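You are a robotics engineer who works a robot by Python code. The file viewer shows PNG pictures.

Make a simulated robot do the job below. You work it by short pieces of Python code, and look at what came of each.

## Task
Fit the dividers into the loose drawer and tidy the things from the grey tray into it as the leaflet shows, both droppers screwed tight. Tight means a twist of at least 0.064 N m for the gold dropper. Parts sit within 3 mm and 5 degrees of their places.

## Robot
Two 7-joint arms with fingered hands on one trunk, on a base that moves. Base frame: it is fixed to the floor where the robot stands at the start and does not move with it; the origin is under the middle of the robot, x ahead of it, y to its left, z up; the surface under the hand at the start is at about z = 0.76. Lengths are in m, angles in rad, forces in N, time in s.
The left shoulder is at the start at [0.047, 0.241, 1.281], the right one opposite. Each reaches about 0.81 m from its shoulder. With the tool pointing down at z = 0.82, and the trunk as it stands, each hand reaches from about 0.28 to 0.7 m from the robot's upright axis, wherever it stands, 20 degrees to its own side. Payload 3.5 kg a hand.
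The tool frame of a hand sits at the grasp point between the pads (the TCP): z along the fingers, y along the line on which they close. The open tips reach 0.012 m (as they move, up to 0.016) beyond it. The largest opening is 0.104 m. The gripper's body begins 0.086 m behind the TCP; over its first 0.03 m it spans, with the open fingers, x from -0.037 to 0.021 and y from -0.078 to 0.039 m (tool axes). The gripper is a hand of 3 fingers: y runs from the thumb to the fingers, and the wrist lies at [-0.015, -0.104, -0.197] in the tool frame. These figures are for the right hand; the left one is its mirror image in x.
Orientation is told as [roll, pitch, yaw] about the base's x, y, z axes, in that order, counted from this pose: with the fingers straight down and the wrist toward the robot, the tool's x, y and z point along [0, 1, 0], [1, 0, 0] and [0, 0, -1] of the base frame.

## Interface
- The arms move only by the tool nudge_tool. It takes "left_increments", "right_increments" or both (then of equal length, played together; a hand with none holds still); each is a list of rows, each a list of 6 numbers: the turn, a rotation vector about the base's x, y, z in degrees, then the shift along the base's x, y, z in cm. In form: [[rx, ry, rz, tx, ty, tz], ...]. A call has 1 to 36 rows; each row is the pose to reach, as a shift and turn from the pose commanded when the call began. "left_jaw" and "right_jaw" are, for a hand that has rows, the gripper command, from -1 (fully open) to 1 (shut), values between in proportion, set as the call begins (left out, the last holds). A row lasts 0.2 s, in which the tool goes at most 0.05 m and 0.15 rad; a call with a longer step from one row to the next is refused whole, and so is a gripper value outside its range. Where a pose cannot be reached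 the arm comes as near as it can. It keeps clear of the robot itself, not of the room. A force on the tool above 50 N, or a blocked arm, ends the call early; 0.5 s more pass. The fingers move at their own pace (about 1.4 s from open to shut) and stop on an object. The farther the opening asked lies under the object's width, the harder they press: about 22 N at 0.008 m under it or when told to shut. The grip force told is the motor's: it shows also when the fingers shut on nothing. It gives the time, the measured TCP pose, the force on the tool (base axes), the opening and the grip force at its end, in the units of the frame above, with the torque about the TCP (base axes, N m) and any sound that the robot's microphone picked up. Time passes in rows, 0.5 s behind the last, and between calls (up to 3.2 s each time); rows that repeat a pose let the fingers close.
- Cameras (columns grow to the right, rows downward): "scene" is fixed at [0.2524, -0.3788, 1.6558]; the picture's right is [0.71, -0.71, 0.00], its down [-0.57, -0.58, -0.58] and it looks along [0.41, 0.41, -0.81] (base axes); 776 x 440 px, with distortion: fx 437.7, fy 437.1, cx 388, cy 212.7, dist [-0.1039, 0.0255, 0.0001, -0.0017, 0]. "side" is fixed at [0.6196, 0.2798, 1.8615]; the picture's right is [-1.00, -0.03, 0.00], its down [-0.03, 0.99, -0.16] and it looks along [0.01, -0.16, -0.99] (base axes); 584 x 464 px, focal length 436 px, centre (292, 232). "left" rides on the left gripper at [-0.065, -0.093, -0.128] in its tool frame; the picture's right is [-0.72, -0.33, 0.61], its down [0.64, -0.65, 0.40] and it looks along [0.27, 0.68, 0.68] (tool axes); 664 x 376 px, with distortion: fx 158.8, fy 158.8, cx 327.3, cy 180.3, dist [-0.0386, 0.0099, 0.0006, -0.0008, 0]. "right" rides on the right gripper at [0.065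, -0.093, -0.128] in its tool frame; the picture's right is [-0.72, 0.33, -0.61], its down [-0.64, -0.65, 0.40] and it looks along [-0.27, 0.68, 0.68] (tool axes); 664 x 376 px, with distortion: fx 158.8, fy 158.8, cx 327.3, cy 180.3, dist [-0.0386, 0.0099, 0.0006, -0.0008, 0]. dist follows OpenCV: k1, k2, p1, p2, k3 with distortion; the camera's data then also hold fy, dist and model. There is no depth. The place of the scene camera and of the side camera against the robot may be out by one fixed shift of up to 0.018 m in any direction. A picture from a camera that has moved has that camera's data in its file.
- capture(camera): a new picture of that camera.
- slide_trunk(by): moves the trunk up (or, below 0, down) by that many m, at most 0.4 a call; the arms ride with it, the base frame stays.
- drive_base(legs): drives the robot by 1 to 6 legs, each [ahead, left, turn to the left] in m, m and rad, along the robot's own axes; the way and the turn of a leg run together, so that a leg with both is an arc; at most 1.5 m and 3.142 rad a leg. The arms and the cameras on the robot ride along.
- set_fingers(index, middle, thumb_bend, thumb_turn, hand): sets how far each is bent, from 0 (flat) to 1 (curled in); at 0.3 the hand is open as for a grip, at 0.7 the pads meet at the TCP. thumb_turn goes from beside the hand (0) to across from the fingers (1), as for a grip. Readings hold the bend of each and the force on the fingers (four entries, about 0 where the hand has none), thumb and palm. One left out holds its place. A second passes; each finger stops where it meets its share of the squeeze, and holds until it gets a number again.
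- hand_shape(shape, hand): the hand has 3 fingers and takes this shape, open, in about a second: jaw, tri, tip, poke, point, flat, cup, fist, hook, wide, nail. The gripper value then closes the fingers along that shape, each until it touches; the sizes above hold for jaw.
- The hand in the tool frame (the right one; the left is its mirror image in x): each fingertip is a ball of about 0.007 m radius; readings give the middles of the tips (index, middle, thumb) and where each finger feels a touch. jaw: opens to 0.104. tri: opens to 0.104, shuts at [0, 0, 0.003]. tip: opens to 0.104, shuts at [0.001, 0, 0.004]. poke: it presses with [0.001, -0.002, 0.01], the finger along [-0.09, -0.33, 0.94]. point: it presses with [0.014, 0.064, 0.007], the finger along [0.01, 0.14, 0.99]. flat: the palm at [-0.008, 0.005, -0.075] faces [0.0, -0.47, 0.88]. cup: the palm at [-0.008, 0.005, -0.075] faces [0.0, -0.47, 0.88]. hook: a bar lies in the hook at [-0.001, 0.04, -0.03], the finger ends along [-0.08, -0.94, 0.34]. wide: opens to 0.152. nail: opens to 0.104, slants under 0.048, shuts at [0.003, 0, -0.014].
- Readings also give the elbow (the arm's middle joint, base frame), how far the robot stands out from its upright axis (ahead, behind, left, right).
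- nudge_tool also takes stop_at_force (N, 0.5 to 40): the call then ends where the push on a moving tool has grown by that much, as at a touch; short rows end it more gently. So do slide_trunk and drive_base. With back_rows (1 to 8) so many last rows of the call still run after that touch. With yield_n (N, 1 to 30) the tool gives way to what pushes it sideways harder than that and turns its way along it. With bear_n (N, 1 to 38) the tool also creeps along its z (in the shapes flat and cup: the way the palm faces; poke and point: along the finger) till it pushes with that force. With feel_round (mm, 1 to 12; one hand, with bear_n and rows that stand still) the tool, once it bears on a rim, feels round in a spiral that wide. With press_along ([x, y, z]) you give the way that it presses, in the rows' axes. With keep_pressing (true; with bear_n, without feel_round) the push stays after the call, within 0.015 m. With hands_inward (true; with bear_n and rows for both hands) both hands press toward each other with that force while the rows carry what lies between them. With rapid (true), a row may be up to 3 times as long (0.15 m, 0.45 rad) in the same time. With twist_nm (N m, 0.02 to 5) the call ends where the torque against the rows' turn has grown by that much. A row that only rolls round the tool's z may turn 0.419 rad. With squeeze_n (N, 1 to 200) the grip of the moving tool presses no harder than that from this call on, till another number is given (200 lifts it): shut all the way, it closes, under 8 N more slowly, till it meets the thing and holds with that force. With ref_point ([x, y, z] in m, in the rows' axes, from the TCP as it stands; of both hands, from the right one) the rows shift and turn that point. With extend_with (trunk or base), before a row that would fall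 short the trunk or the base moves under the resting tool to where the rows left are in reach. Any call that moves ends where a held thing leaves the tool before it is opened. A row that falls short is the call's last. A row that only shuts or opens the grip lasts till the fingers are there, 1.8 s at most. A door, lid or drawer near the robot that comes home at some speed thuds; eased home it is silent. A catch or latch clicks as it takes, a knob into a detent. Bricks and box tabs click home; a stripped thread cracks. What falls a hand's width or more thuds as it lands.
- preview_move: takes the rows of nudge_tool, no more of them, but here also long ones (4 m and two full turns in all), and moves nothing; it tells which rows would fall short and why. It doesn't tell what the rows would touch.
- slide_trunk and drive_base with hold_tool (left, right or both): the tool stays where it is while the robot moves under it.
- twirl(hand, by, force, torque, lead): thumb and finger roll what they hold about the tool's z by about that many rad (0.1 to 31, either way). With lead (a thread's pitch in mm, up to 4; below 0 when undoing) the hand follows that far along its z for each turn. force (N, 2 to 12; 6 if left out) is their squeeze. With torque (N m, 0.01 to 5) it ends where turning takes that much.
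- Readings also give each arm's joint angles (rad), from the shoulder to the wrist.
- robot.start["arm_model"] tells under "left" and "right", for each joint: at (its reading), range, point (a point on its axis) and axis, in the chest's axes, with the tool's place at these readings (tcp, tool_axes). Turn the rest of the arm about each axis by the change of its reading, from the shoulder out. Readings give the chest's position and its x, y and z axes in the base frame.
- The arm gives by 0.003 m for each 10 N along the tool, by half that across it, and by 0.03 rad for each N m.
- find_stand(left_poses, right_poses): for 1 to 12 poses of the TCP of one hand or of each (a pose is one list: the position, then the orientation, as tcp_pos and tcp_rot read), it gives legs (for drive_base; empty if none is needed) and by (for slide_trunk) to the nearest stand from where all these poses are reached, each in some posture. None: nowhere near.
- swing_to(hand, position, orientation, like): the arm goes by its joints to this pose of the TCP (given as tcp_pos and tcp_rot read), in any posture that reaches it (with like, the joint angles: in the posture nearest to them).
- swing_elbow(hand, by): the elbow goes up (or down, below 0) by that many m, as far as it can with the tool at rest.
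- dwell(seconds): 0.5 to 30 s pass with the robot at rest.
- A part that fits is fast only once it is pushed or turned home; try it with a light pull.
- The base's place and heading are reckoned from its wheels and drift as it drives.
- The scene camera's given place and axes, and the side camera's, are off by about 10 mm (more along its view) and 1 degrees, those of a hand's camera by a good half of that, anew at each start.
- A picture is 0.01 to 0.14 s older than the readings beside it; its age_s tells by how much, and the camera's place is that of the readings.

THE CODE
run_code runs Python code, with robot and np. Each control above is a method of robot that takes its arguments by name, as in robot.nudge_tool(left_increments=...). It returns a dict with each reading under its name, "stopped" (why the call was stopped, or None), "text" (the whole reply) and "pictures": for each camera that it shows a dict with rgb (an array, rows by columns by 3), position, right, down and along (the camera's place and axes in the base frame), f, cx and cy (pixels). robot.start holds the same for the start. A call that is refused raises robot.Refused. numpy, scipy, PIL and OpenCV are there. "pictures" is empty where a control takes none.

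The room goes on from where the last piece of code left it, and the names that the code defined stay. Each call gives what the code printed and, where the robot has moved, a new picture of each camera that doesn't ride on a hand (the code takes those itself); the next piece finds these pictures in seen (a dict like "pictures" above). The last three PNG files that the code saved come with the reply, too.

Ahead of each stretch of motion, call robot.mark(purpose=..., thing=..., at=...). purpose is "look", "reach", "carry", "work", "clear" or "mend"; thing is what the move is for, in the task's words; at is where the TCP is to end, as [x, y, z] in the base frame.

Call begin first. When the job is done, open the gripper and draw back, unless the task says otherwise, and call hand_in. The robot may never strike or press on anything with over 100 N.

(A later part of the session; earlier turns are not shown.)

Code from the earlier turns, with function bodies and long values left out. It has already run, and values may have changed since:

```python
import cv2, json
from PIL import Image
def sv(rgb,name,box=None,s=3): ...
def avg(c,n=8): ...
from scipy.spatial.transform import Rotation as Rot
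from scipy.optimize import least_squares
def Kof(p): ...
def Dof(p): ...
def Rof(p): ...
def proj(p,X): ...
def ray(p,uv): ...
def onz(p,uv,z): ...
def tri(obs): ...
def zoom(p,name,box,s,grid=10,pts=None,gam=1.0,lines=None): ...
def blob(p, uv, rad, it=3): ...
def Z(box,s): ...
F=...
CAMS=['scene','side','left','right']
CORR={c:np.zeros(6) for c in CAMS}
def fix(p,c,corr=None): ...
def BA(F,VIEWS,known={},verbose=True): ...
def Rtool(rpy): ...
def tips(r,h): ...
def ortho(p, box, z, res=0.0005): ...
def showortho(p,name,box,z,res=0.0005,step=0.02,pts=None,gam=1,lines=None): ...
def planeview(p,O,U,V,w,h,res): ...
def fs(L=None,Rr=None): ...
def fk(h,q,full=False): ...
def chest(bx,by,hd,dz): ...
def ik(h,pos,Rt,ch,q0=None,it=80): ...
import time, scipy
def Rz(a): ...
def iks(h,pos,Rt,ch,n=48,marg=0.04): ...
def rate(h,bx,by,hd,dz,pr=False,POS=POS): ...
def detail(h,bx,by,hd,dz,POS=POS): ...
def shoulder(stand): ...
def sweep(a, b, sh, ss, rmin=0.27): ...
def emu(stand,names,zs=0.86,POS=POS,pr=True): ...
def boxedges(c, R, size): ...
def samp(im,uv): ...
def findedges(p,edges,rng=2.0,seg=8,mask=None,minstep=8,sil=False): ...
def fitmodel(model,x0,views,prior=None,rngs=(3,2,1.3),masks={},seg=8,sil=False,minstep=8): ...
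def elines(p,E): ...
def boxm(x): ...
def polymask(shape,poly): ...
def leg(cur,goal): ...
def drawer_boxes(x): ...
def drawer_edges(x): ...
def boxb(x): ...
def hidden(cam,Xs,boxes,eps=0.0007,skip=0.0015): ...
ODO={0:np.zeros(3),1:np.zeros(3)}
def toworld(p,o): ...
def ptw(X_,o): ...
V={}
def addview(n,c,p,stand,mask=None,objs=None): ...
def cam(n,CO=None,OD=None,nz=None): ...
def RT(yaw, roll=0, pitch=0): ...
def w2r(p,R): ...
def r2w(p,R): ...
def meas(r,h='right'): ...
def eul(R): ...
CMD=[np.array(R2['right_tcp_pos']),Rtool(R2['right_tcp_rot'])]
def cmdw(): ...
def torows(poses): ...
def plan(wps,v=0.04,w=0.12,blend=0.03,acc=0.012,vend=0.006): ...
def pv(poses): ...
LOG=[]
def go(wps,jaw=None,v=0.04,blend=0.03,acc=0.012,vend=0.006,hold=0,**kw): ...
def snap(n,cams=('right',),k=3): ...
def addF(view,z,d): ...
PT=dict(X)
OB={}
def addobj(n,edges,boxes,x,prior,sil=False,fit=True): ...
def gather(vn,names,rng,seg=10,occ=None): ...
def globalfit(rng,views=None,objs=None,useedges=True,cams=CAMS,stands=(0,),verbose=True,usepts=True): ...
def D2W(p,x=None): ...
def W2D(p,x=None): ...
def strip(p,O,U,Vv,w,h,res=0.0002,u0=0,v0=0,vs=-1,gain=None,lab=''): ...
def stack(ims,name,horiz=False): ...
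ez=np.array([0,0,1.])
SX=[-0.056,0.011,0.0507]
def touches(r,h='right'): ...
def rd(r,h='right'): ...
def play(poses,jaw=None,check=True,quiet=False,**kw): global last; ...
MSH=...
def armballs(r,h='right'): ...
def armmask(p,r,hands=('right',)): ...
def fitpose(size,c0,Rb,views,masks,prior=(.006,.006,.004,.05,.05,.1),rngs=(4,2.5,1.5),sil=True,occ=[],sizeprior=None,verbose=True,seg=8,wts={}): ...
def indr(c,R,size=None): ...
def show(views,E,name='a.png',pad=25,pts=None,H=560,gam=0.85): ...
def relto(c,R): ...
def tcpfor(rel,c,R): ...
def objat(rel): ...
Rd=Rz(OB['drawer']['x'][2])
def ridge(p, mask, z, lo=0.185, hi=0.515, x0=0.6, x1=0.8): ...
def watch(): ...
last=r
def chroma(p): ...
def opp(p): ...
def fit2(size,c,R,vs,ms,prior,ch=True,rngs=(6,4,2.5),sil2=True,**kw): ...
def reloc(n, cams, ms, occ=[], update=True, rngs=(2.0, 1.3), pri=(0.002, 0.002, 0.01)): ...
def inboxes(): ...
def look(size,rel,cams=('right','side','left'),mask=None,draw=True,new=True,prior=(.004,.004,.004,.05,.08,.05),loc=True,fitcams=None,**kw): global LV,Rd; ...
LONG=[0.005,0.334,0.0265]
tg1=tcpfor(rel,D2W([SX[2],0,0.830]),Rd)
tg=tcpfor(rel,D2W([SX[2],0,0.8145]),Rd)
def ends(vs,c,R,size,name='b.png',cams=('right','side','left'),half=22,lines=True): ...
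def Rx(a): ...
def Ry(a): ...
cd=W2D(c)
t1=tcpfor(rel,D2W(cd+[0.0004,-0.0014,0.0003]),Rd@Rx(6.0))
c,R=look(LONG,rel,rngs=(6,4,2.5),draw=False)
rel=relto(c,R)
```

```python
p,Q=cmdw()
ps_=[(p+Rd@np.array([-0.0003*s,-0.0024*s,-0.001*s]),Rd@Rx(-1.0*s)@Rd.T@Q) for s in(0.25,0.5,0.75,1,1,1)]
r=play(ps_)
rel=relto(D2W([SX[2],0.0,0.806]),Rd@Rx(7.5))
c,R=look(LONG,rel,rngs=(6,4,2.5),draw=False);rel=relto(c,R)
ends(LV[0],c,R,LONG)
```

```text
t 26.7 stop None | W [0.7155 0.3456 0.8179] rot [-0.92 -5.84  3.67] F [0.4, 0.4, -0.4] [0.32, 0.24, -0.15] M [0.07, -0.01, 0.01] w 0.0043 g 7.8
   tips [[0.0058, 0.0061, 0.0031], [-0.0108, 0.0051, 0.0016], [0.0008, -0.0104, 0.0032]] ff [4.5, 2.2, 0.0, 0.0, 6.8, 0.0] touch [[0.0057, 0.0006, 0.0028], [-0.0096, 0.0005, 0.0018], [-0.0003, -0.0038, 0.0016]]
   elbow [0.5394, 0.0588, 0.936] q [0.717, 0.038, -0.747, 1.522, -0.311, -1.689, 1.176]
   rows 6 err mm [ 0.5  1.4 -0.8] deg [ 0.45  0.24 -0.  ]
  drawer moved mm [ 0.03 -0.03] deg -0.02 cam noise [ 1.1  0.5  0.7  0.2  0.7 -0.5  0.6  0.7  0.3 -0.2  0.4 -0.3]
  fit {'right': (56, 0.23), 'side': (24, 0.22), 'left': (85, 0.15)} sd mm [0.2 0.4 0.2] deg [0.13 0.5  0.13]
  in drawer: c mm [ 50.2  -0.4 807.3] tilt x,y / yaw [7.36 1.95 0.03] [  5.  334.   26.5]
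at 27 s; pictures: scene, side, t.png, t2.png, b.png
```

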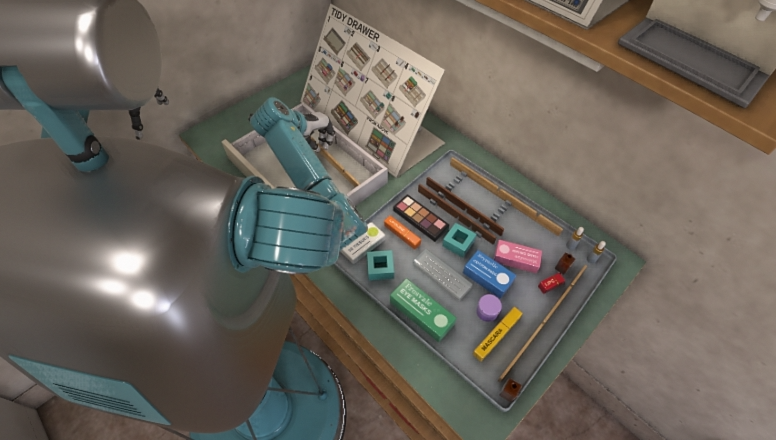

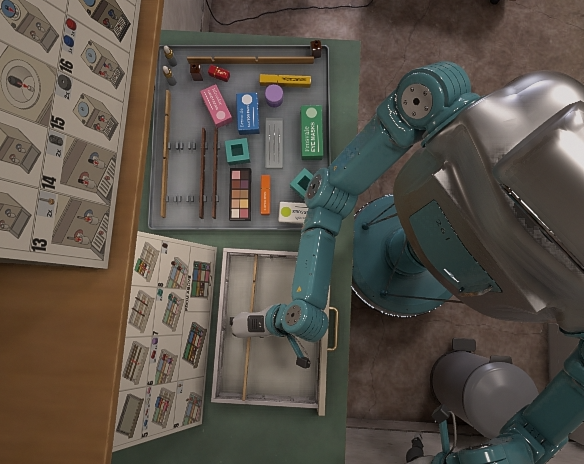

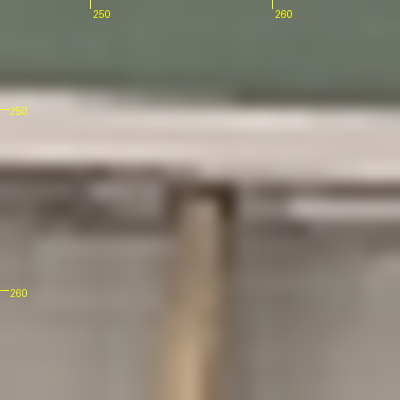

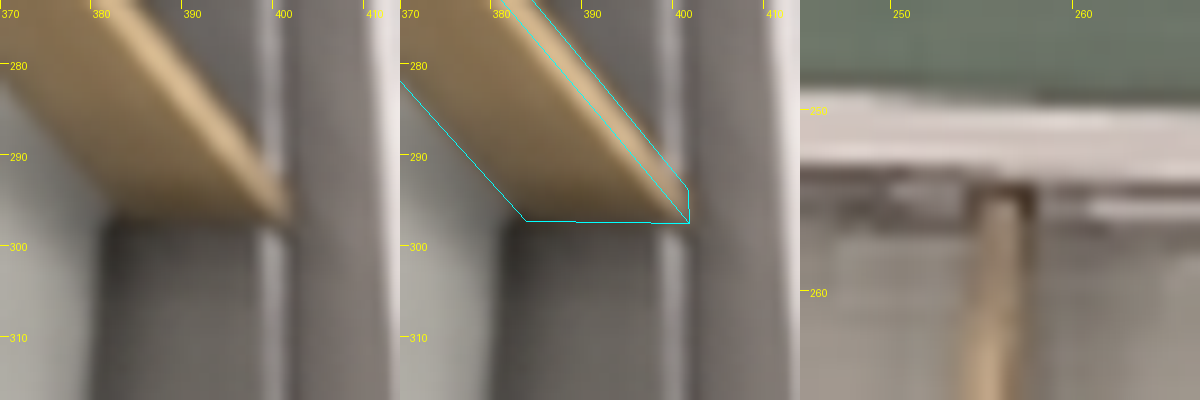

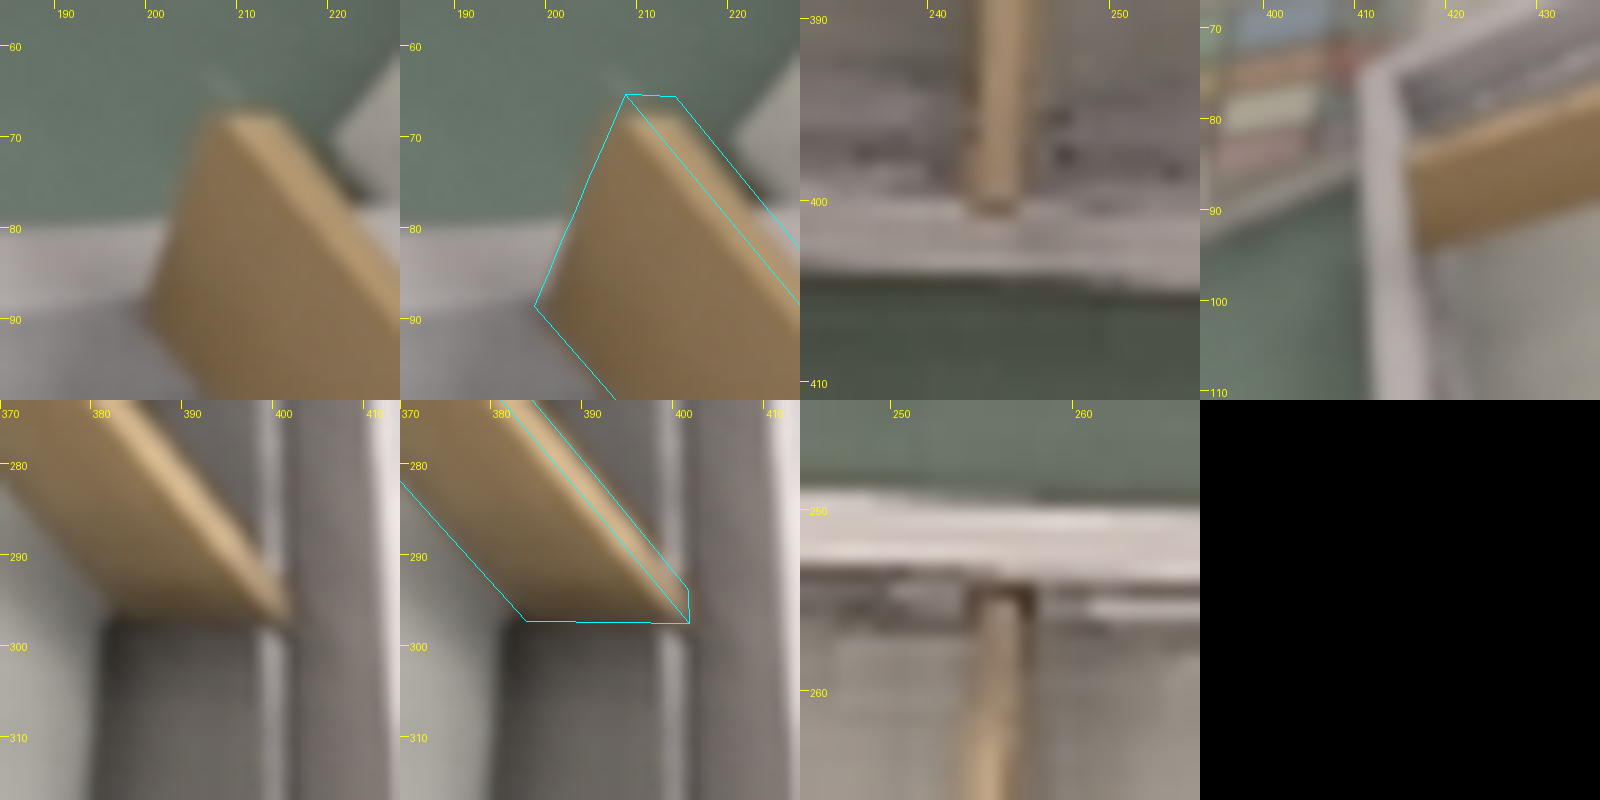

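```python
cd=W2D(c)
rel=relto(c,Rd@Rx(7.2)@Ry(1.0))
ps_=[tcpfor(rel,D2W([cd[0]+0.0004*s,cd[1],0.8068-(0.8068-0.7835)*s]),Rd@Rx(7.2*(1-s))@Ry(1.0*(1-s))) for s in np.linspace(0,1,8)[1:]]
r=play(ps_,stop_at_force=3)
c,R=look(LONG,rel,rngs=(4,2.5),draw=False)
ends(LV[0],c,R,LONG)
```

```text
t 28.2 stop stopped in row 5 (right hand): the force on the tool changed by as much as was asked; the commanded pose now lies on the row's line, as far along as the tool got | W [0.7157 0.3464 0.8073] rot [-5.04 -5.96  4.01] F [-0.6, 1.2, 0.2]  M [0.03, -0.01, 0.0] w 0.0042 g 7.8
   tips [[0.0058, 0.0061, 0.0031], [-0.0108, 0.0051, 0.0016], [0.0012, -0.0101, 0.0021]] ff [4.5, 2.6, 0.0, 0.1, 7.1, 0.0] touch [[0.0064, 0.0017, 0.0021], [-0.0102, 0.0001, 0.0018], [0.0001, -0.0038, 0.0028]]
   elbow [0.543, 0.069, 0.9392] q [0.742, 0.009, -0.77, 1.438, -0.332, -1.702, 1.164]
   >> stopped in row 5 (right hand): the force on the tool changed by as much as was asked; the commanded pose now lies on the row's line, as far along as the tool got
   rows 7 err mm [ 0.4  0.7 12.2] deg [ 3.59  0.65 -0.04]
  drawer moved mm [-0.01 -0.  ] deg 0.01 cam noise [ 0.9  0.4  0.4  0.1  0.6 -0.4  0.5  0.6  0.4 -0.2  0.4 -0.2]
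  fit {'right': (61, 0.23), 'side': (25, 0.1), 'left': (67, 0.38)} sd mm [0.2 0.4 0.2] deg [0.13 0.5  0.12]
  in drawer: c mm [ 50.5   0.3 797.7] tilt x,y / yaw [ 5.25  1.02 -0.29] [  5.  334.   26.5]
at 28 s; pictures: scene, side, t.png, t2.png, b.png
```

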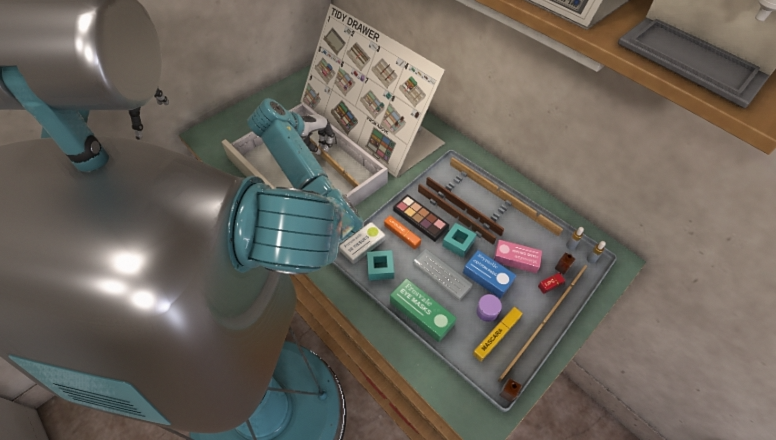

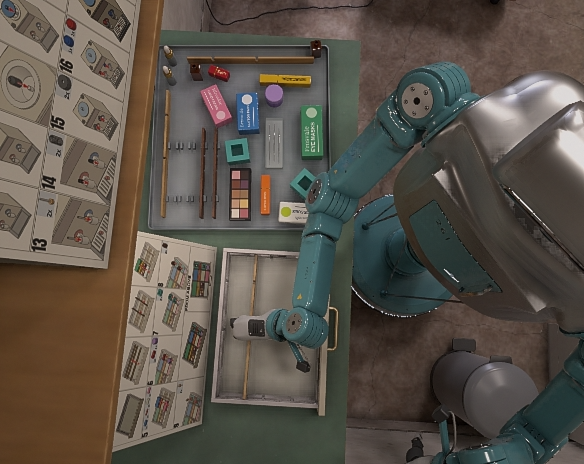

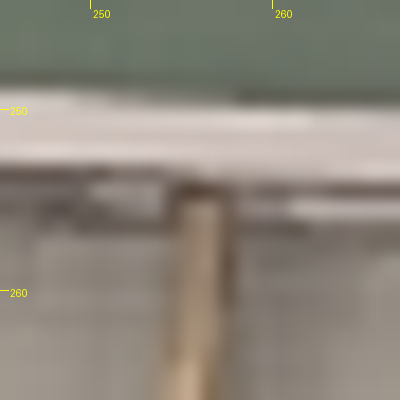

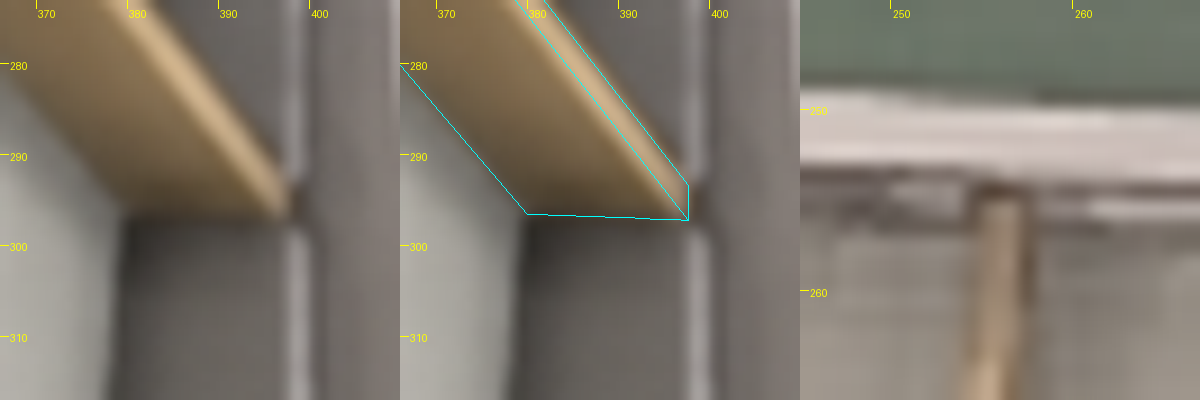

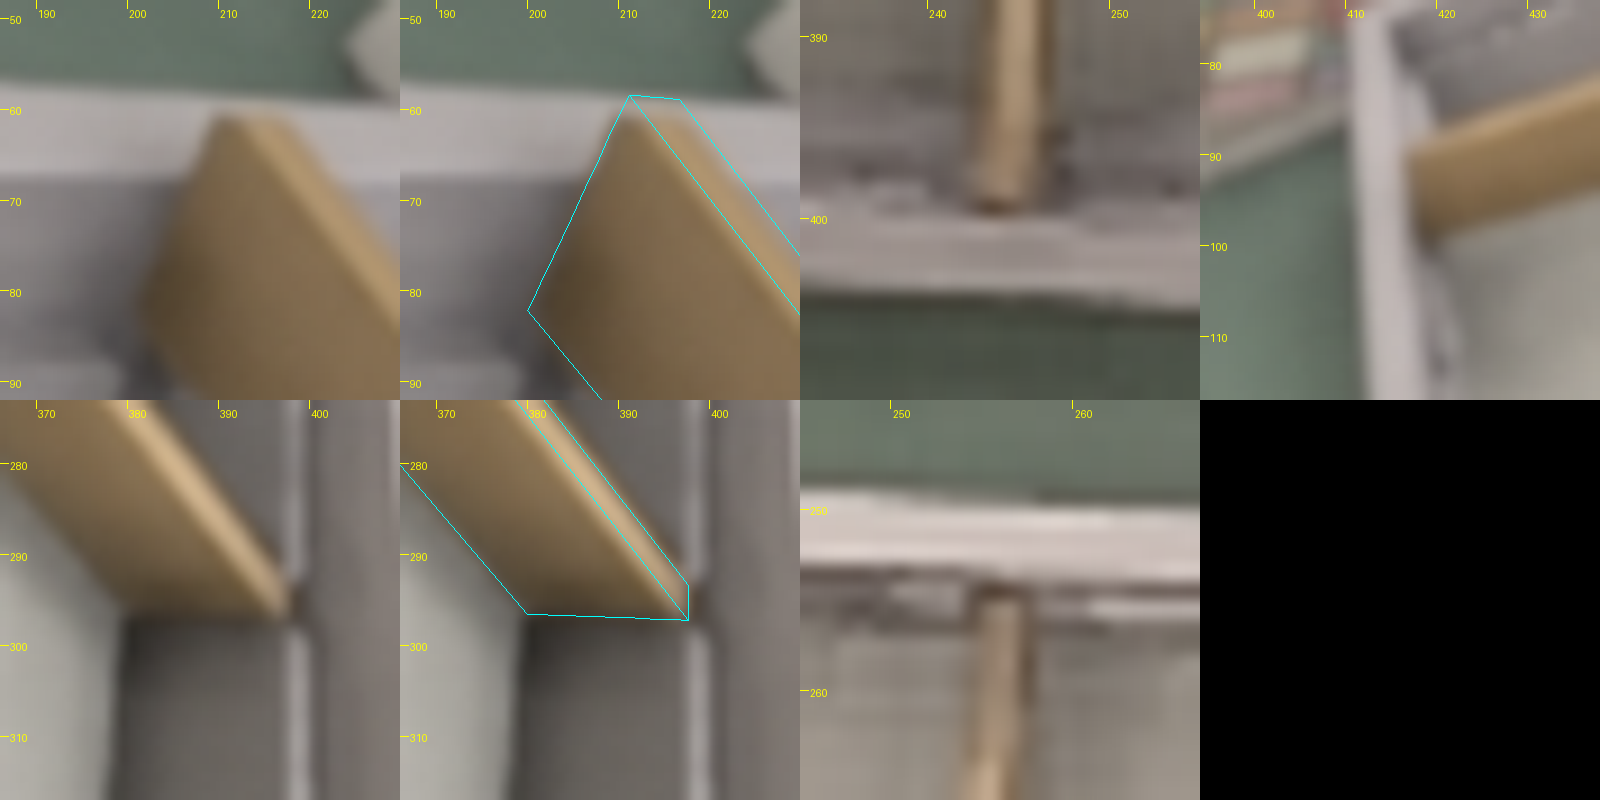

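```python
vs,ms,n=LV
stack([strip(cam(v),D2W([-0.07,0.163,0.825]),Rd[:,0],-ez,0.15,0.06,0.0001,-0.07,0.825,lab=v) for v in('p1_r',n+'r')],'a.png')
stack([strip(cam(v),D2W([-0.07,-0.163,0.815]),Rd[:,0],-ez,0.15,0.055,0.0001,-0.07,0.815,lab=v) for v in('p1_r','w_r')],'b.png')
zoom(vs['right'],'c.png',(150,40,250,130),11,gam=0.7)
```

```text
at 28 s; pictures: a.png, b.png, c.png
```

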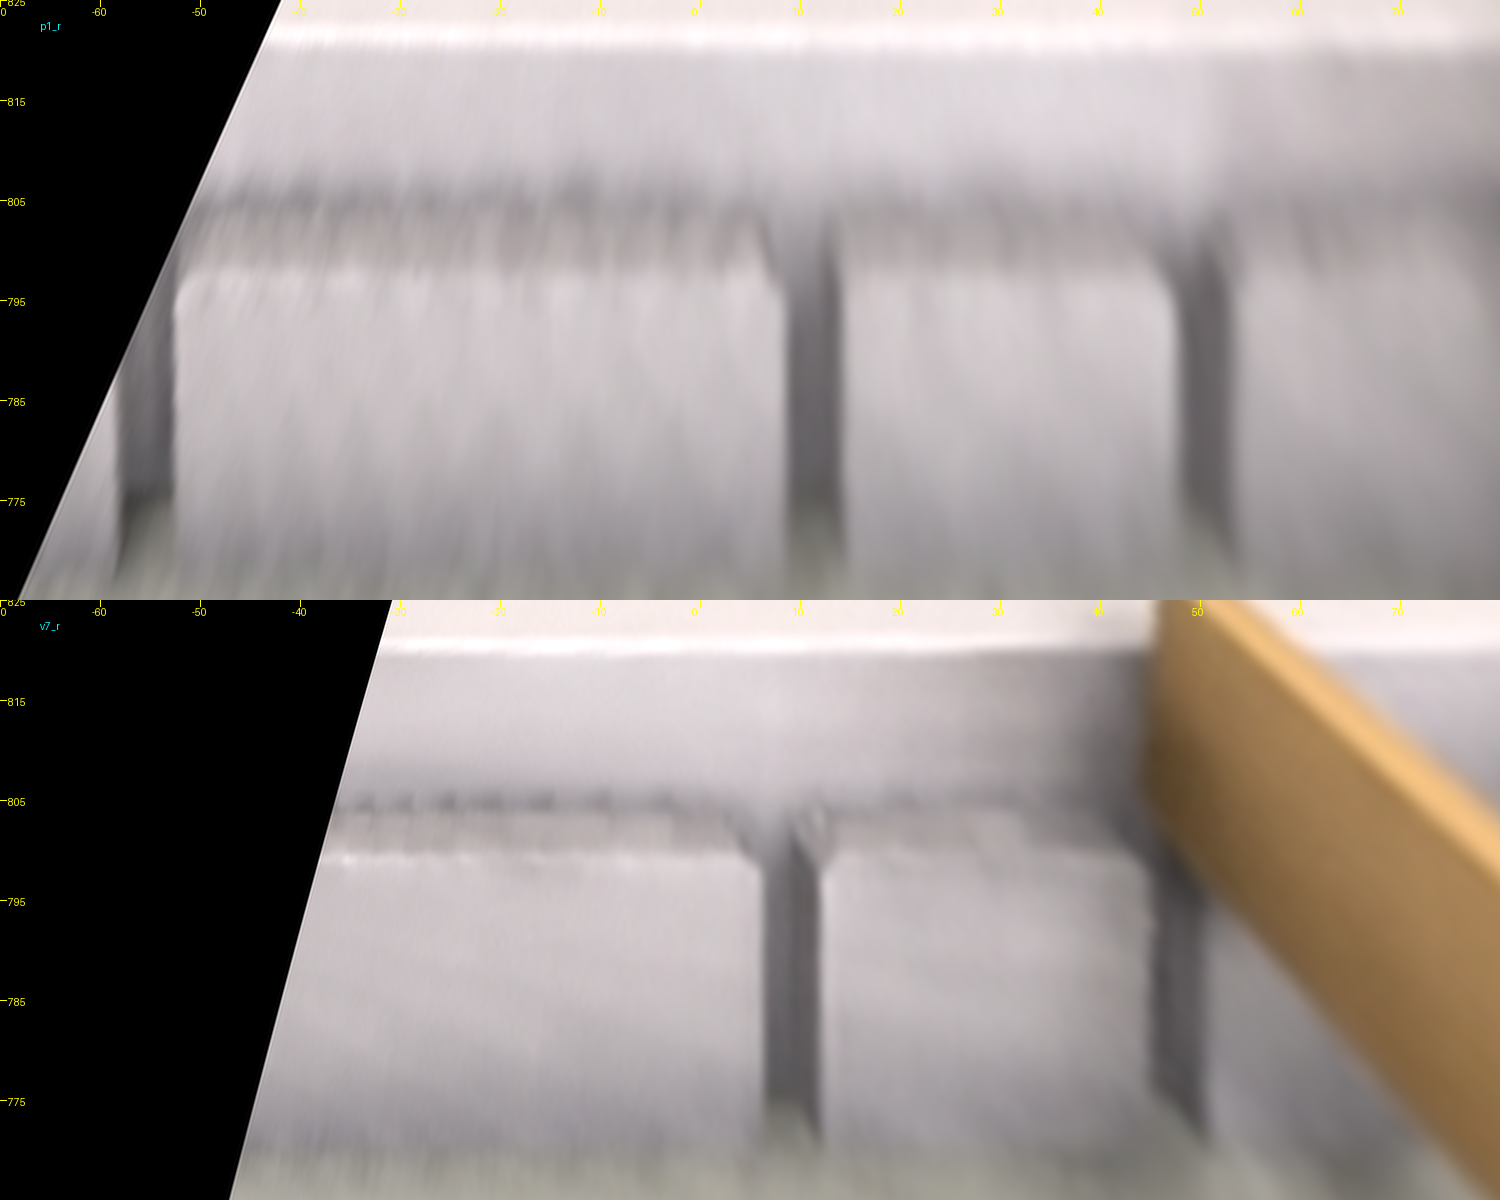

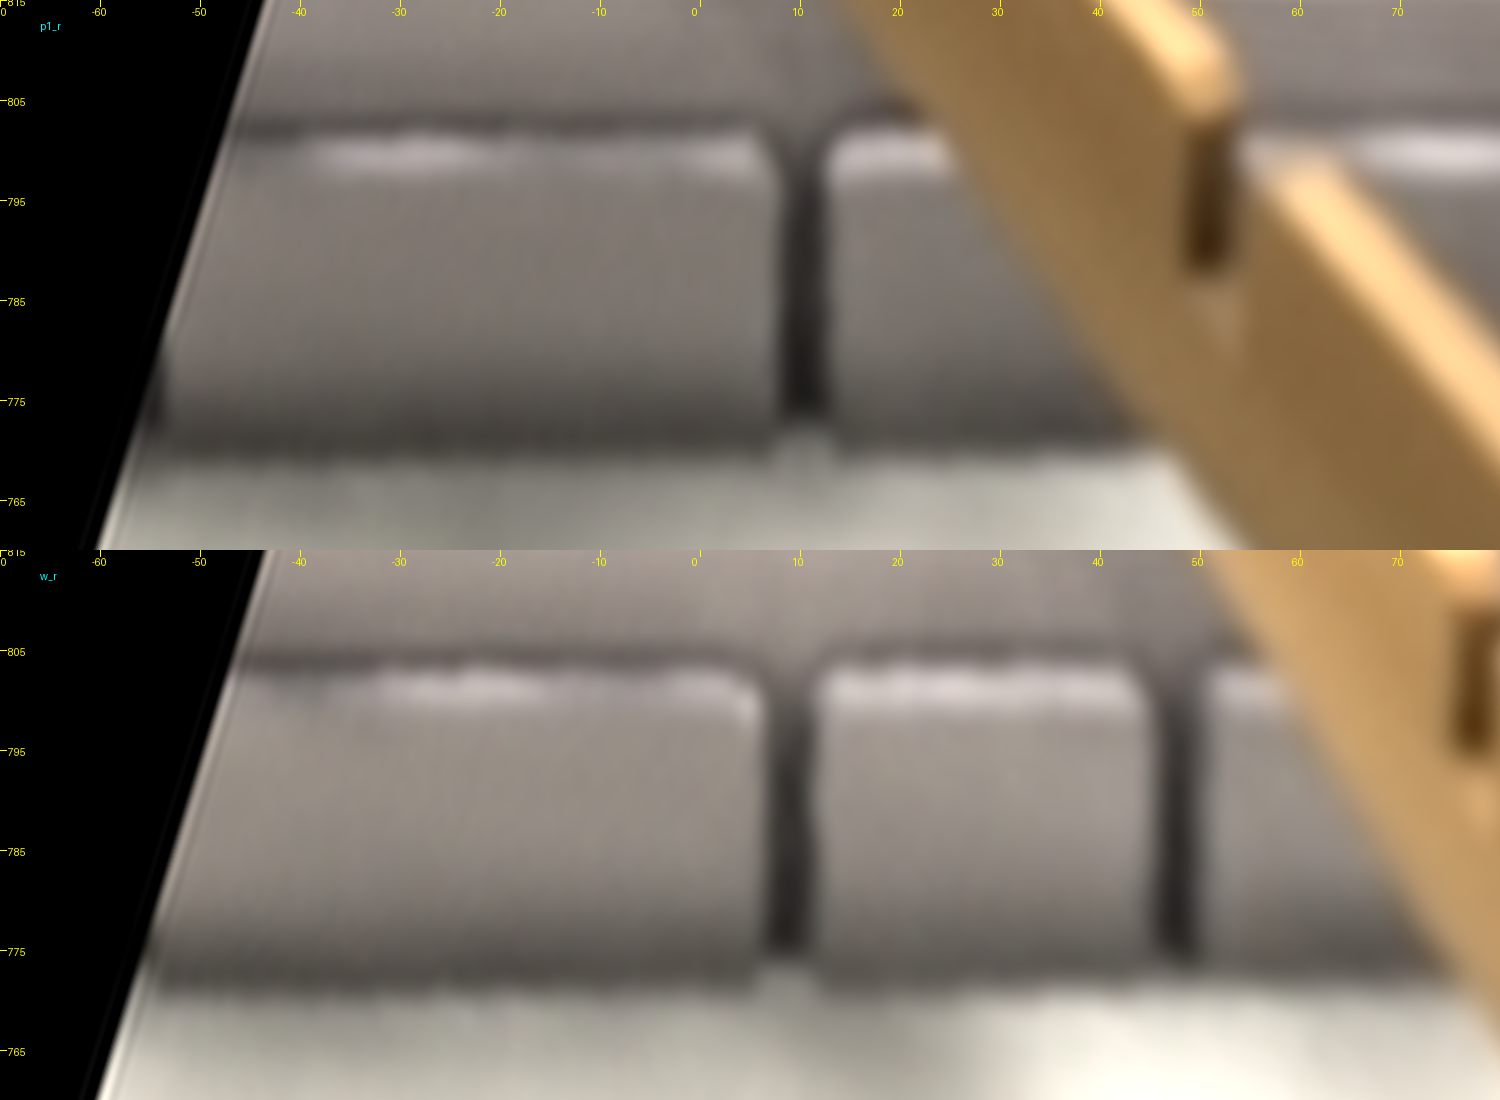

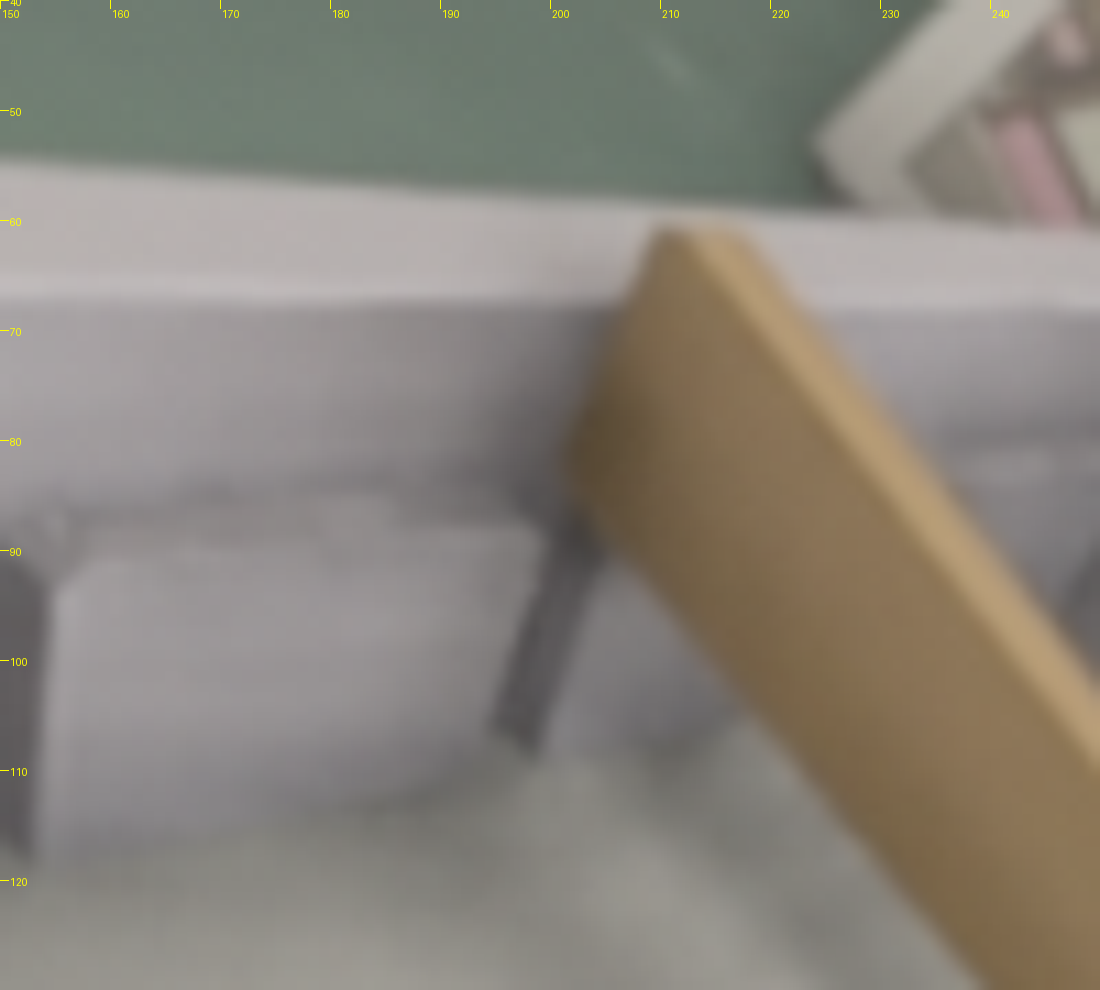

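```python
_de=drawer_edges
def drawer_edges(x):
    E=_de(x)
    if len(x)==14: return E
    cx,cy,ps,hx,hy,tw,zw,tf,hf,zf,z0,tl,zl,zb=x[:14];R=Rz(ps);c=np.array([cx,cy,0]);ex,ey,ez_=R.T;W=lambda *p:c+R@np.array(p);sw=x[19]/2
    for s in(-1,1):
        for sx in x[14:17]:
            for d in(-1,1): E.append((W(sx+d*sw,s*(hy-tl),zb+0.006),W(sx+d*sw,s*(hy-tl),zl-0.003),-s*ey,-s*ey))
        for sy in x[17:19]:
            for d in(-1,1): E.append((W(s*(hx-tl),sy+d*sw,zb+0.006),W(s*(hx-tl),sy+d*sw,zl-0.003),-s*ex,-s*ex))
    return E
o=OB['drawer'];o['e']=drawer_edges
o['x']=np.r_[o['x'][:14],-0.056,0.0108,0.0505,0.0157,-0.0995,0.0057];o['x'][[11,12,13]]=[0.0045,0.799,0.769];o['x0']=o['x'].copy()
o['pr']=np.r_[o['pr'][:14],[.001]*5,.0005];o['pr'][12]=0.0005
def maskbox(p,c,R,size,pad=4):
    m=np.zeros(p['rgb'].shape[:2],np.uint8)
    Xs=np.array([c+R@(np.array(size)/2*[a,b,d]) for a in(-1,1) for b in np.linspace(-1,1,9) for d in(-1,1)]);Xs=Xs[(Xs-p['position'])@p['along']>0.03]
    uv=proj(p,Xs);uv=uv[np.abs(uv).max(1)<2000]
    if len(uv)>2: cv2.fillConvexPoly(m,cv2.convexHull(uv.astype(np.int32)),1)
    return cv2.dilate(m,np.ones((2*pad+1,)*2,np.uint8)).astype(bool)
def brown(p):
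    a=p['rgb'];m=((a[...,0]-a[...,2])/(a.sum(2)+25)>0.13).astype(np.uint8);m=cv2.morphologyEx(m,cv2.MORPH_OPEN,np.ones((3,3),np.uint8))
    return cv2.dilate(m,np.ones((9,9),np.uint8)).astype(bool)
close=['v%d_r'%i for i in range(2,8)]
for k in close+['p1_r']:
    V[k]['mask']=MSH|brown(V[k]['p'])
    if k!='p1_r': V[k]['objs']=['drawer','pal','orange','tis','h1'];V[k]['nz']=np.zeros(6)
import types
NZP=np.array([.0015]*3+[.0008]*3)
def globalfit(rng,views=None,objs=None,cams=CAMS,stands=(0,),verbose=True,usepts=True,occ=None):
    views=views or list(V);objs=[k for k in (objs if objs is not None else OB) if OB[k]['fit']]
    views=[v for v in views if V[v]['objs'] is None or V[v]['objs']]
    G={v:gather(v,[k for k in objs if V[v]['objs'] is None or k in V[v]['objs']],rng,occ=occ) for v in views}
    blocks=[('c',c,CORR[c]) for c in cams]+[('o',s,ODO[s]) for s in stands]+[('n',v,V[v]['nz']) for v in views if V[v]['c'] in('left','right')]+[('b',k,OB[k]['x']) for k in objs]
    if usepts: blocks+=[('p',k,PT[k]) for k in F]
    off=np.cumsum([0]+[len(b[2]) for b in blocks]);x0=np.concatenate([b[2] for b in blocks]);cache={};vc={}
    def res(x):
        co=dict(CORR);od=dict(ODO);nz={};ob={};pt=dict(PT);r=[];key={}
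        for (ty,k,_),a,b in zip(blocks,off[:-1],off[1:]):
            v=x[a:b];key[ty,k]=v.tobytes()
            if ty=='c': co[k]=v;r.append(v/([.014]*3+[.02]*3 if k in('scene','side') else [.008]*3+[.005]*3))
            elif ty=='o': od[k]=v;r.append(v/[.01,.01,.02])
            elif ty=='n': nz[k]=v;r.append(v/NZP)
            elif ty=='b':
                kk=(k,key[ty,k])
                if kk not in cache:
                    E=OB[k]['e'](v);cache[kk]=(np.array([e[0] for e in E]),np.array([e[1] for e in E]))
                ob[k]=cache[kk];r.append((v-OB[k]['x0'])/OB[k]['pr'])
            else: pt[k]=v
        for v in views:
            ks=[k for k in F if v in F[k]] if usepts else []
            kk=(key.get(('c',V[v]['c'])),key.get(('o',V[v]['stand'])),key.get(('n',v)))+tuple(key['b',g[0]] for g in G[v])+tuple(key['p',k] for k in ks)
            hit=[q for a,q in vc.get(v,[]) if a==kk]
            if hit: r+=hit[0];continue
            p=cam(v,co,od,nz.get(v));q=[]
            if G[v]:
                Xs=np.vstack([ob[k][0][i]+t[:,None]*(ob[k][1][i]-ob[k][0][i]) for k,i,t,uv,nr,w in G[v]])
                uv,nr,w=[np.concatenate([g[j] for g in G[v]]) for j in(3,4,5)]
                e=((proj(p,Xs)-uv)*nr).sum(1)*w/0.4;q.append(np.sign(e)*np.sqrt(np.log1p(e*e)))
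            if ks:
                e=((proj(p,[pt[k] for k in ks])-[F[k][v] for k in ks])/0.4).ravel();q.append(np.sign(e)*np.sqrt(2*(np.sqrt(1+e*e)-1)))
            r+=q;vc[v]=(vc.get(v,[])+[(kk,q)])[-40:] if len(vc.get(v,[]))<40 else [(kk,q)]
        return np.concatenate(r)
    s=least_squares(res,x0,x_scale=0.001,max_nfev=8)
    sdv=np.sqrt(np.diag(np.linalg.pinv(s.jac.T@s.jac)))
    for (ty,k,_),a,b in zip(blocks,off[:-1],off[1:]):
        v=s.x[a:b].copy()
        if ty=='c': CORR[k]=v
        elif ty=='o': ODO[k]=v
        elif ty=='n': V[k]['nz']=v
        elif ty=='b': OB[k]['x']=v
        else: PT[k]=v
        if verbose and ty!='p':
            u=v*1000
            if ty in'bo': u[2]=np.degrees(v[2])
            print(ty,k,u.round(2 if ty=='o' else 1),'sd',(sdv[a:b]*1000).round(1) if ty in'co' else '')
    print('cost',s.cost,len(s.fun))
V['w_r']['objs']=[]
t0=time.time();globalfit(3,verbose=False);globalfit(2,verbose=False);globalfit(1.4);print(time.time()-t0)
E=OB['drawer']['e'](OB['drawer']['x'])
zoom(cam('v7_r'),'a.png',(0,20,460,376),3.2,grid=20,lines=elines(cam('v7_r'),E))
```

```text
cost 1221.092532962994 5145
cost 909.5013309399234 5097
c scene [ -7.6  -2.9  -0.9  -9.5 -12.2  37.8] sd [1.7 1.4 1.1 1.8 2.  1.4]
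c side [ 0.5 -1.  -4.1 -0.5 11.1  6.5] sd [1.7 2.6 1.3 2.9 2.1 1.3]
c left [ 9.3  3.6 -5.5 -8.7 -3.7  2.6] sd [1.7 1.6 1.5 1.3 1.3 1.2]
c right [-3.6  3.9  5.2 -2.9 -0.5 -4.6] sd [1.  0.8 1.  0.8 0.9 0.8]
o 0 [-3.15  0.59  0.11] sd [1.  1.1 1.4]
n left [0.2 0.9 0.5 0.1 0.2 0.4] sd 
n right [ 0.1 -0.5 -0.4 -0.1 -0.2  0.4] sd 
n l1 [ 0.5 -0.2 -1.1  0.1 -0.1  0.3] sd 
n r1 [ 1.1  0.8 -0.1  0.1  0.3  0.1] sd 
n l2 [-0.  -0.3  0.7 -0.   0.1 -0.6] sd 
n r2 [-0.3 -1.4  0.2 -0.9 -0.3  0.9] sd 
n h1_r [ 0.3 -1.1  1.8  0.7 -0.1 -1. ] sd 
n g1a_r [-0.3 -0.7  0.3  0.2 -0.6  0.2] sd 
n g1b_r [-0.5  0.1 -1.  -0.5  0.1  0.2] sd 
n c1_r [-0.4  0.2  0.2 -0.3  0.9 -0. ] sd 
n p1_r [-0.5  0.5  1.1 -0.9 -0.6  1. ] sd 
n v2_r [ 0.2 -0.  -0.   0.6 -0.2 -0. ] sd 
n v3_r [ 1.1  1.  -0.9 -0.6  0.8 -0.5] sd 
n v4_r [-0.3  0.5 -0.7  0.3  0.9 -1.3] sd 
n v5_r [ 0.8  0.7 -0.1  0.3 -0.4  0.7] sd 
n v6_r [-0.1  0.3  0.6  0.5 -0.6 -0.2] sd 
n v7_r [-0.7 -0.  -0.5  0.3 -0.3 -0.1] sd 
b drawer [665.  347.9  -1.5 117.3 166.9   9.7 815.5  13.4 189.  826.1 764.1   4.1 799.  769.5 -56.1  10.5  49.3  16.  -99.1   5.7] sd 
b green [ 581.3 -138.8    3.    53.3  134.1  767.   800.3] sd 
b masc [ 654.1 -283.8   89.3   22.7  133.8  766.9  787.3] sd 
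b pal [756.5  28.    1.7  52.3 135.7 769.5 778.1] sd 
b blue [ 746.9 -186.8    5.    53.5   99.7  766.7  798.8] sd 
b orange [694.2  27.2   1.5  22.   98.9 767.5 787.2] sd 
b tis [609.   72.   88.2  51.3  98.2 765.6 787.3] sd 
b pink [ 830.7 -205.5   27.2   45.2  100.3  766.1  795. ] sd 
b lips [ 829.4 -299.4   71.2   21.8   52.9  766.9  788.3] sd 
b h1 [769.3 -83.2   9.9  56.1  56.2 767.1 797.4] sd 
b h2 [594.5  -1.8  49.2  56.   56.  766.9 797.5] sd 
b L1 [954.  -75.1   1.9   5.1 333.1 766.7 794.1] sd 
b L2 [921.6 -73.2   1.8   4.7 333.6 765.5 794.6] sd 
b L3 [ 747.3 -338.3   91.7    5.   334.8  765.6  794.3] sd 
b S1 [856.3 -25.    1.8   5.3 233.5 766.6 791.6] sd 
b S2 [824.  -25.8   1.8   4.9 231.1 766.6 793.9] sd 
b b1 [ 886.2 -294.6    2.7   25.4   24.8  767.1  807.8] sd 
b b2 [ 576.  -371.6    7.3   24.8   27.3  766.9  805.1] sd 
cost 717.6712606875328 4930
55.553672790527344
at 28 s; pictures: a.png
```

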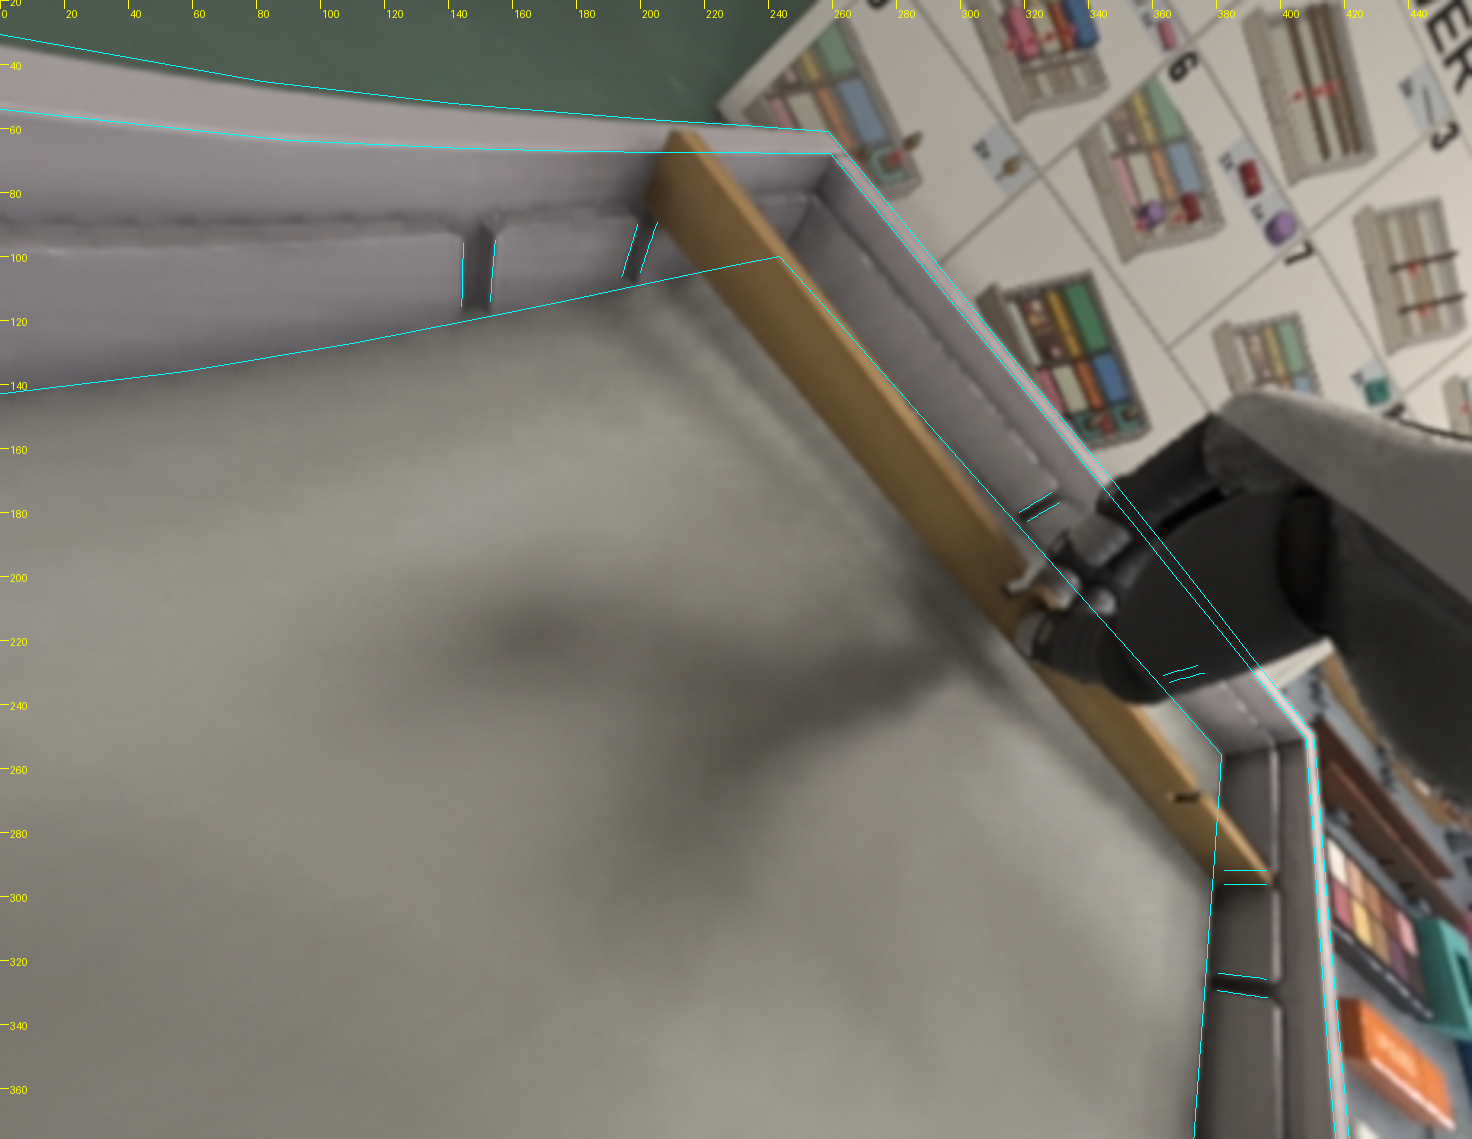

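```python
SX=list(OB['drawer']['x'][14:17]);SY=list(OB['drawer']['x'][17:19]);ZF=0.7695
def nearest(rowsposes,start,m):
    P_=[start]+[w2r(*q) for q in rowsposes];best=None
    for (a,Ra),(b,Rb) in zip(P_[:-1],P_[1:]):
        for s in np.linspace(0,1,11):
            p=a+s*(b-a);R=Rot.from_rotvec(s*Rot.from_matrix(Rb@Ra.T).as_rotvec()).as_matrix()@Ra
            d=np.linalg.norm(p-m[0])**2+(0.05*Rot.from_matrix(R@m[1].T).magnitude())**2
            if best is None or d<best[0]: best=(d,p,R)
    return [best[1],best[2]]
CMD[:]=nearest(ps_,LOG[-2][0],LOG[-1][1])
def play(poses,jaw=None,check=True,quiet=False,**kw):
    global last
    rows=torows(poses)
    if check:
        t=pv(poses)
        if 'every row' not in t: raise RuntimeError(t)
    if jaw is not None: kw['right_jaw']=float(np.clip(1-jaw/0.052,-1,1))
    r=robot.nudge_tool(right_increments=rows,**kw);last=r
    goal=w2r(*poses[-1]);m=(np.array(r['right_tcp_pos']),Rtool(r['right_tcp_rot']))
    e=m[0]-goal[0];er=np.degrees(Rot.from_matrix(m[1]@goal[1].T).as_rotvec())
    if r['stopped'] and "row's line" in r['stopped']: CMD[:]=nearest(poses,tuple(CMD),m)
    elif r['stopped'] or 'bear_n' in kw or 'yield_n' in kw: CMD[:]=m
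    else: CMD[:]=goal
    LOG.append((goal,m,r))
    if not quiet:
        rd(r);print('   rows',len(rows),'err mm',(e*1000).round(1),'deg',er.round(2))
    return r
def reloc(n,cams,ms,occ=[],update=True,rngs=(3.0,2.0,1.3),pri=(.001,.001,.005)):
    o=OB['drawer'];ks={c:n+(c[0] if c in('left','right') else c) for c in cams};hs=[c for c in cams if c in('left','right')]
    x=np.zeros(3+6*len(hs));x0=o['x'].copy()
    def st(x):
        d=x0.copy();d[:3]+=x[:3]
        return d,{c:cam(ks[c],nz=x[3+6*hs.index(c):9+6*hs.index(c)] if c in hs else None) for c in cams}
    for rng in rngs:
        d,cs=st(x);E=drawer_edges(d);O={}
        for c,p in cs.items():
            mk=ms[c].copy()
            for b in occ: mk|=maskbox(p,*b,pad=3 if c!='side' else 1)
            ob=findedges(p,E,rng if c in hs else min(rng,1.5),10,mk)
            if not ob: continue
            Xs=np.array([E[q[0]][0]+q[1]*(E[q[0]][1]-E[q[0]][0]) for q in ob])
            hd=hidden(p['position'],Xs,drawer_boxes(d));ob=[q for q,g in zip(ob,hd) if not g]
            if ob: O[c]=tuple(np.array([q[j] for q in ob]) for j in range(5))
        def res(x):
            d,cs=st(x);E=drawer_edges(d);Aa=np.array([e[0] for e in E]);Bb=np.array([e[1] for e in E])
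            e=np.concatenate([((proj(cs[c],Aa[i]+t[:,None]*(Bb[i]-Aa[i]))-uv)*nr).sum(1)*w/np.where(i>=25,0.3,0.4 if c=='side' else 0.7) for c,(i,t,uv,nr,w) in O.items()])
            return np.r_[np.sign(e)*np.sqrt(np.log1p(e*e)),x[:3]/pri,x[3:]/np.tile(NZP,len(hs))]
        x=least_squares(res,x,x_scale=0.001).x
    print('  drawer moved mm',(x[:2]*1000).round(2),'deg',np.degrees(x[2]).round(2),'cam noise',(x[3:]*1000).round(1))
    for c in hs: V[ks[c]]['nz']=x[3+6*hs.index(c):9+6*hs.index(c)].copy()
    if update: o['x'][:3]+=x[:3]
LONG=[0.005,0.3335,0.0265]
rel=relto(c,R)
c,R=look(LONG,rel,new=False,rngs=(3,2.5),draw=False);rel=relto(c,R)
cd=W2D(c);a=Rot.from_matrix(Rd.T@R).as_euler('xyz',degrees=True)
```

```text
drawer moved mm [0.08 0.23] deg 0.03 cam noise [-0.4  0.3  0.3  0.5 -0.2 -0.1  0.5  0.5  0.4 -0.2  0.4 -0.2]
  fit {'right': (61, 0.15), 'side': (24, 0.06), 'left': (68, 0.21)} sd mm [0.2 0.4 0.2] deg [0.12 0.45 0.11]
  in drawer: c mm [ 50.5  -0.8 798.7] tilt x,y / yaw [ 5.19  0.94 -0.34] [  5.  333.5  26.5]
at 28 s; pictures: none, as the robot has not moved
```

```python
ps_=[tcpfor(rel,D2W([SX[2]-0.0002,cd[1],cd[2]]),Rd@Rx(a[0])@Ry(a[1]))]*2
ps_+=[tcpfor(rel,D2W([SX[2]-0.0002,cd[1]+0.0003*s,cd[2]-(cd[2]-0.7815)*s]),Rd@Rx(a[0]*(1-s))@Ry(a[1]*(1-s))) for s in np.linspace(0,1,7)[1:]]
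r=play(ps_,stop_at_force=4)
c,R=look(LONG,rel,rngs=(4,2.5),draw=False)
ends(LV[0],c,R,LONG)
```

```text
t 30.1 stop None | W [0.7157 0.3466 0.7917] rot [-10.37  -6.7    5.1 ] F [-0.1, 1.7, 3.6]  M [-0.01, 0.02, -0.01] w 0.0042 g 8.0
   tips [[0.0056, 0.007, 0.004], [-0.0108, 0.0051, 0.0016], [0.0005, -0.0084, 0.0019]] ff [4.5, 2.8, 0.1, 0.0, 7.3, 0.1] touch [[0.0065, 0.0024, 0.003], [-0.0099, 0.0004, 0.0022], [0.0001, -0.004, 0.0035]]
   elbow [0.536, 0.083, 0.9454] q [0.766, -0.03, -0.808, 1.318, -0.365, -1.698, 1.154]
   rows 8 err mm [2.  0.6 1.6] deg [-0.23 -0.14  0.05]
  drawer moved mm [-0.04  0.05] deg 0.01 cam noise [-0.1 -0.1  0.7  1.1 -0.1  0.   0.8  0.6  0.2 -0.2  0.4 -0.3]
  fit {'right': (58, 0.06), 'side': (24, 0.06), 'left': (43, 0.13)} sd mm [0.3 4.  0.3] deg [0.13 0.53 0.13]
  in drawer: c mm [ 49.5  -0.5 783.6] tilt x,y / yaw [-0.12  0.91 -0.17] [  5.  333.5  26.5]
at 30 s; pictures: scene, side, t.png, t2.png, b.png
```

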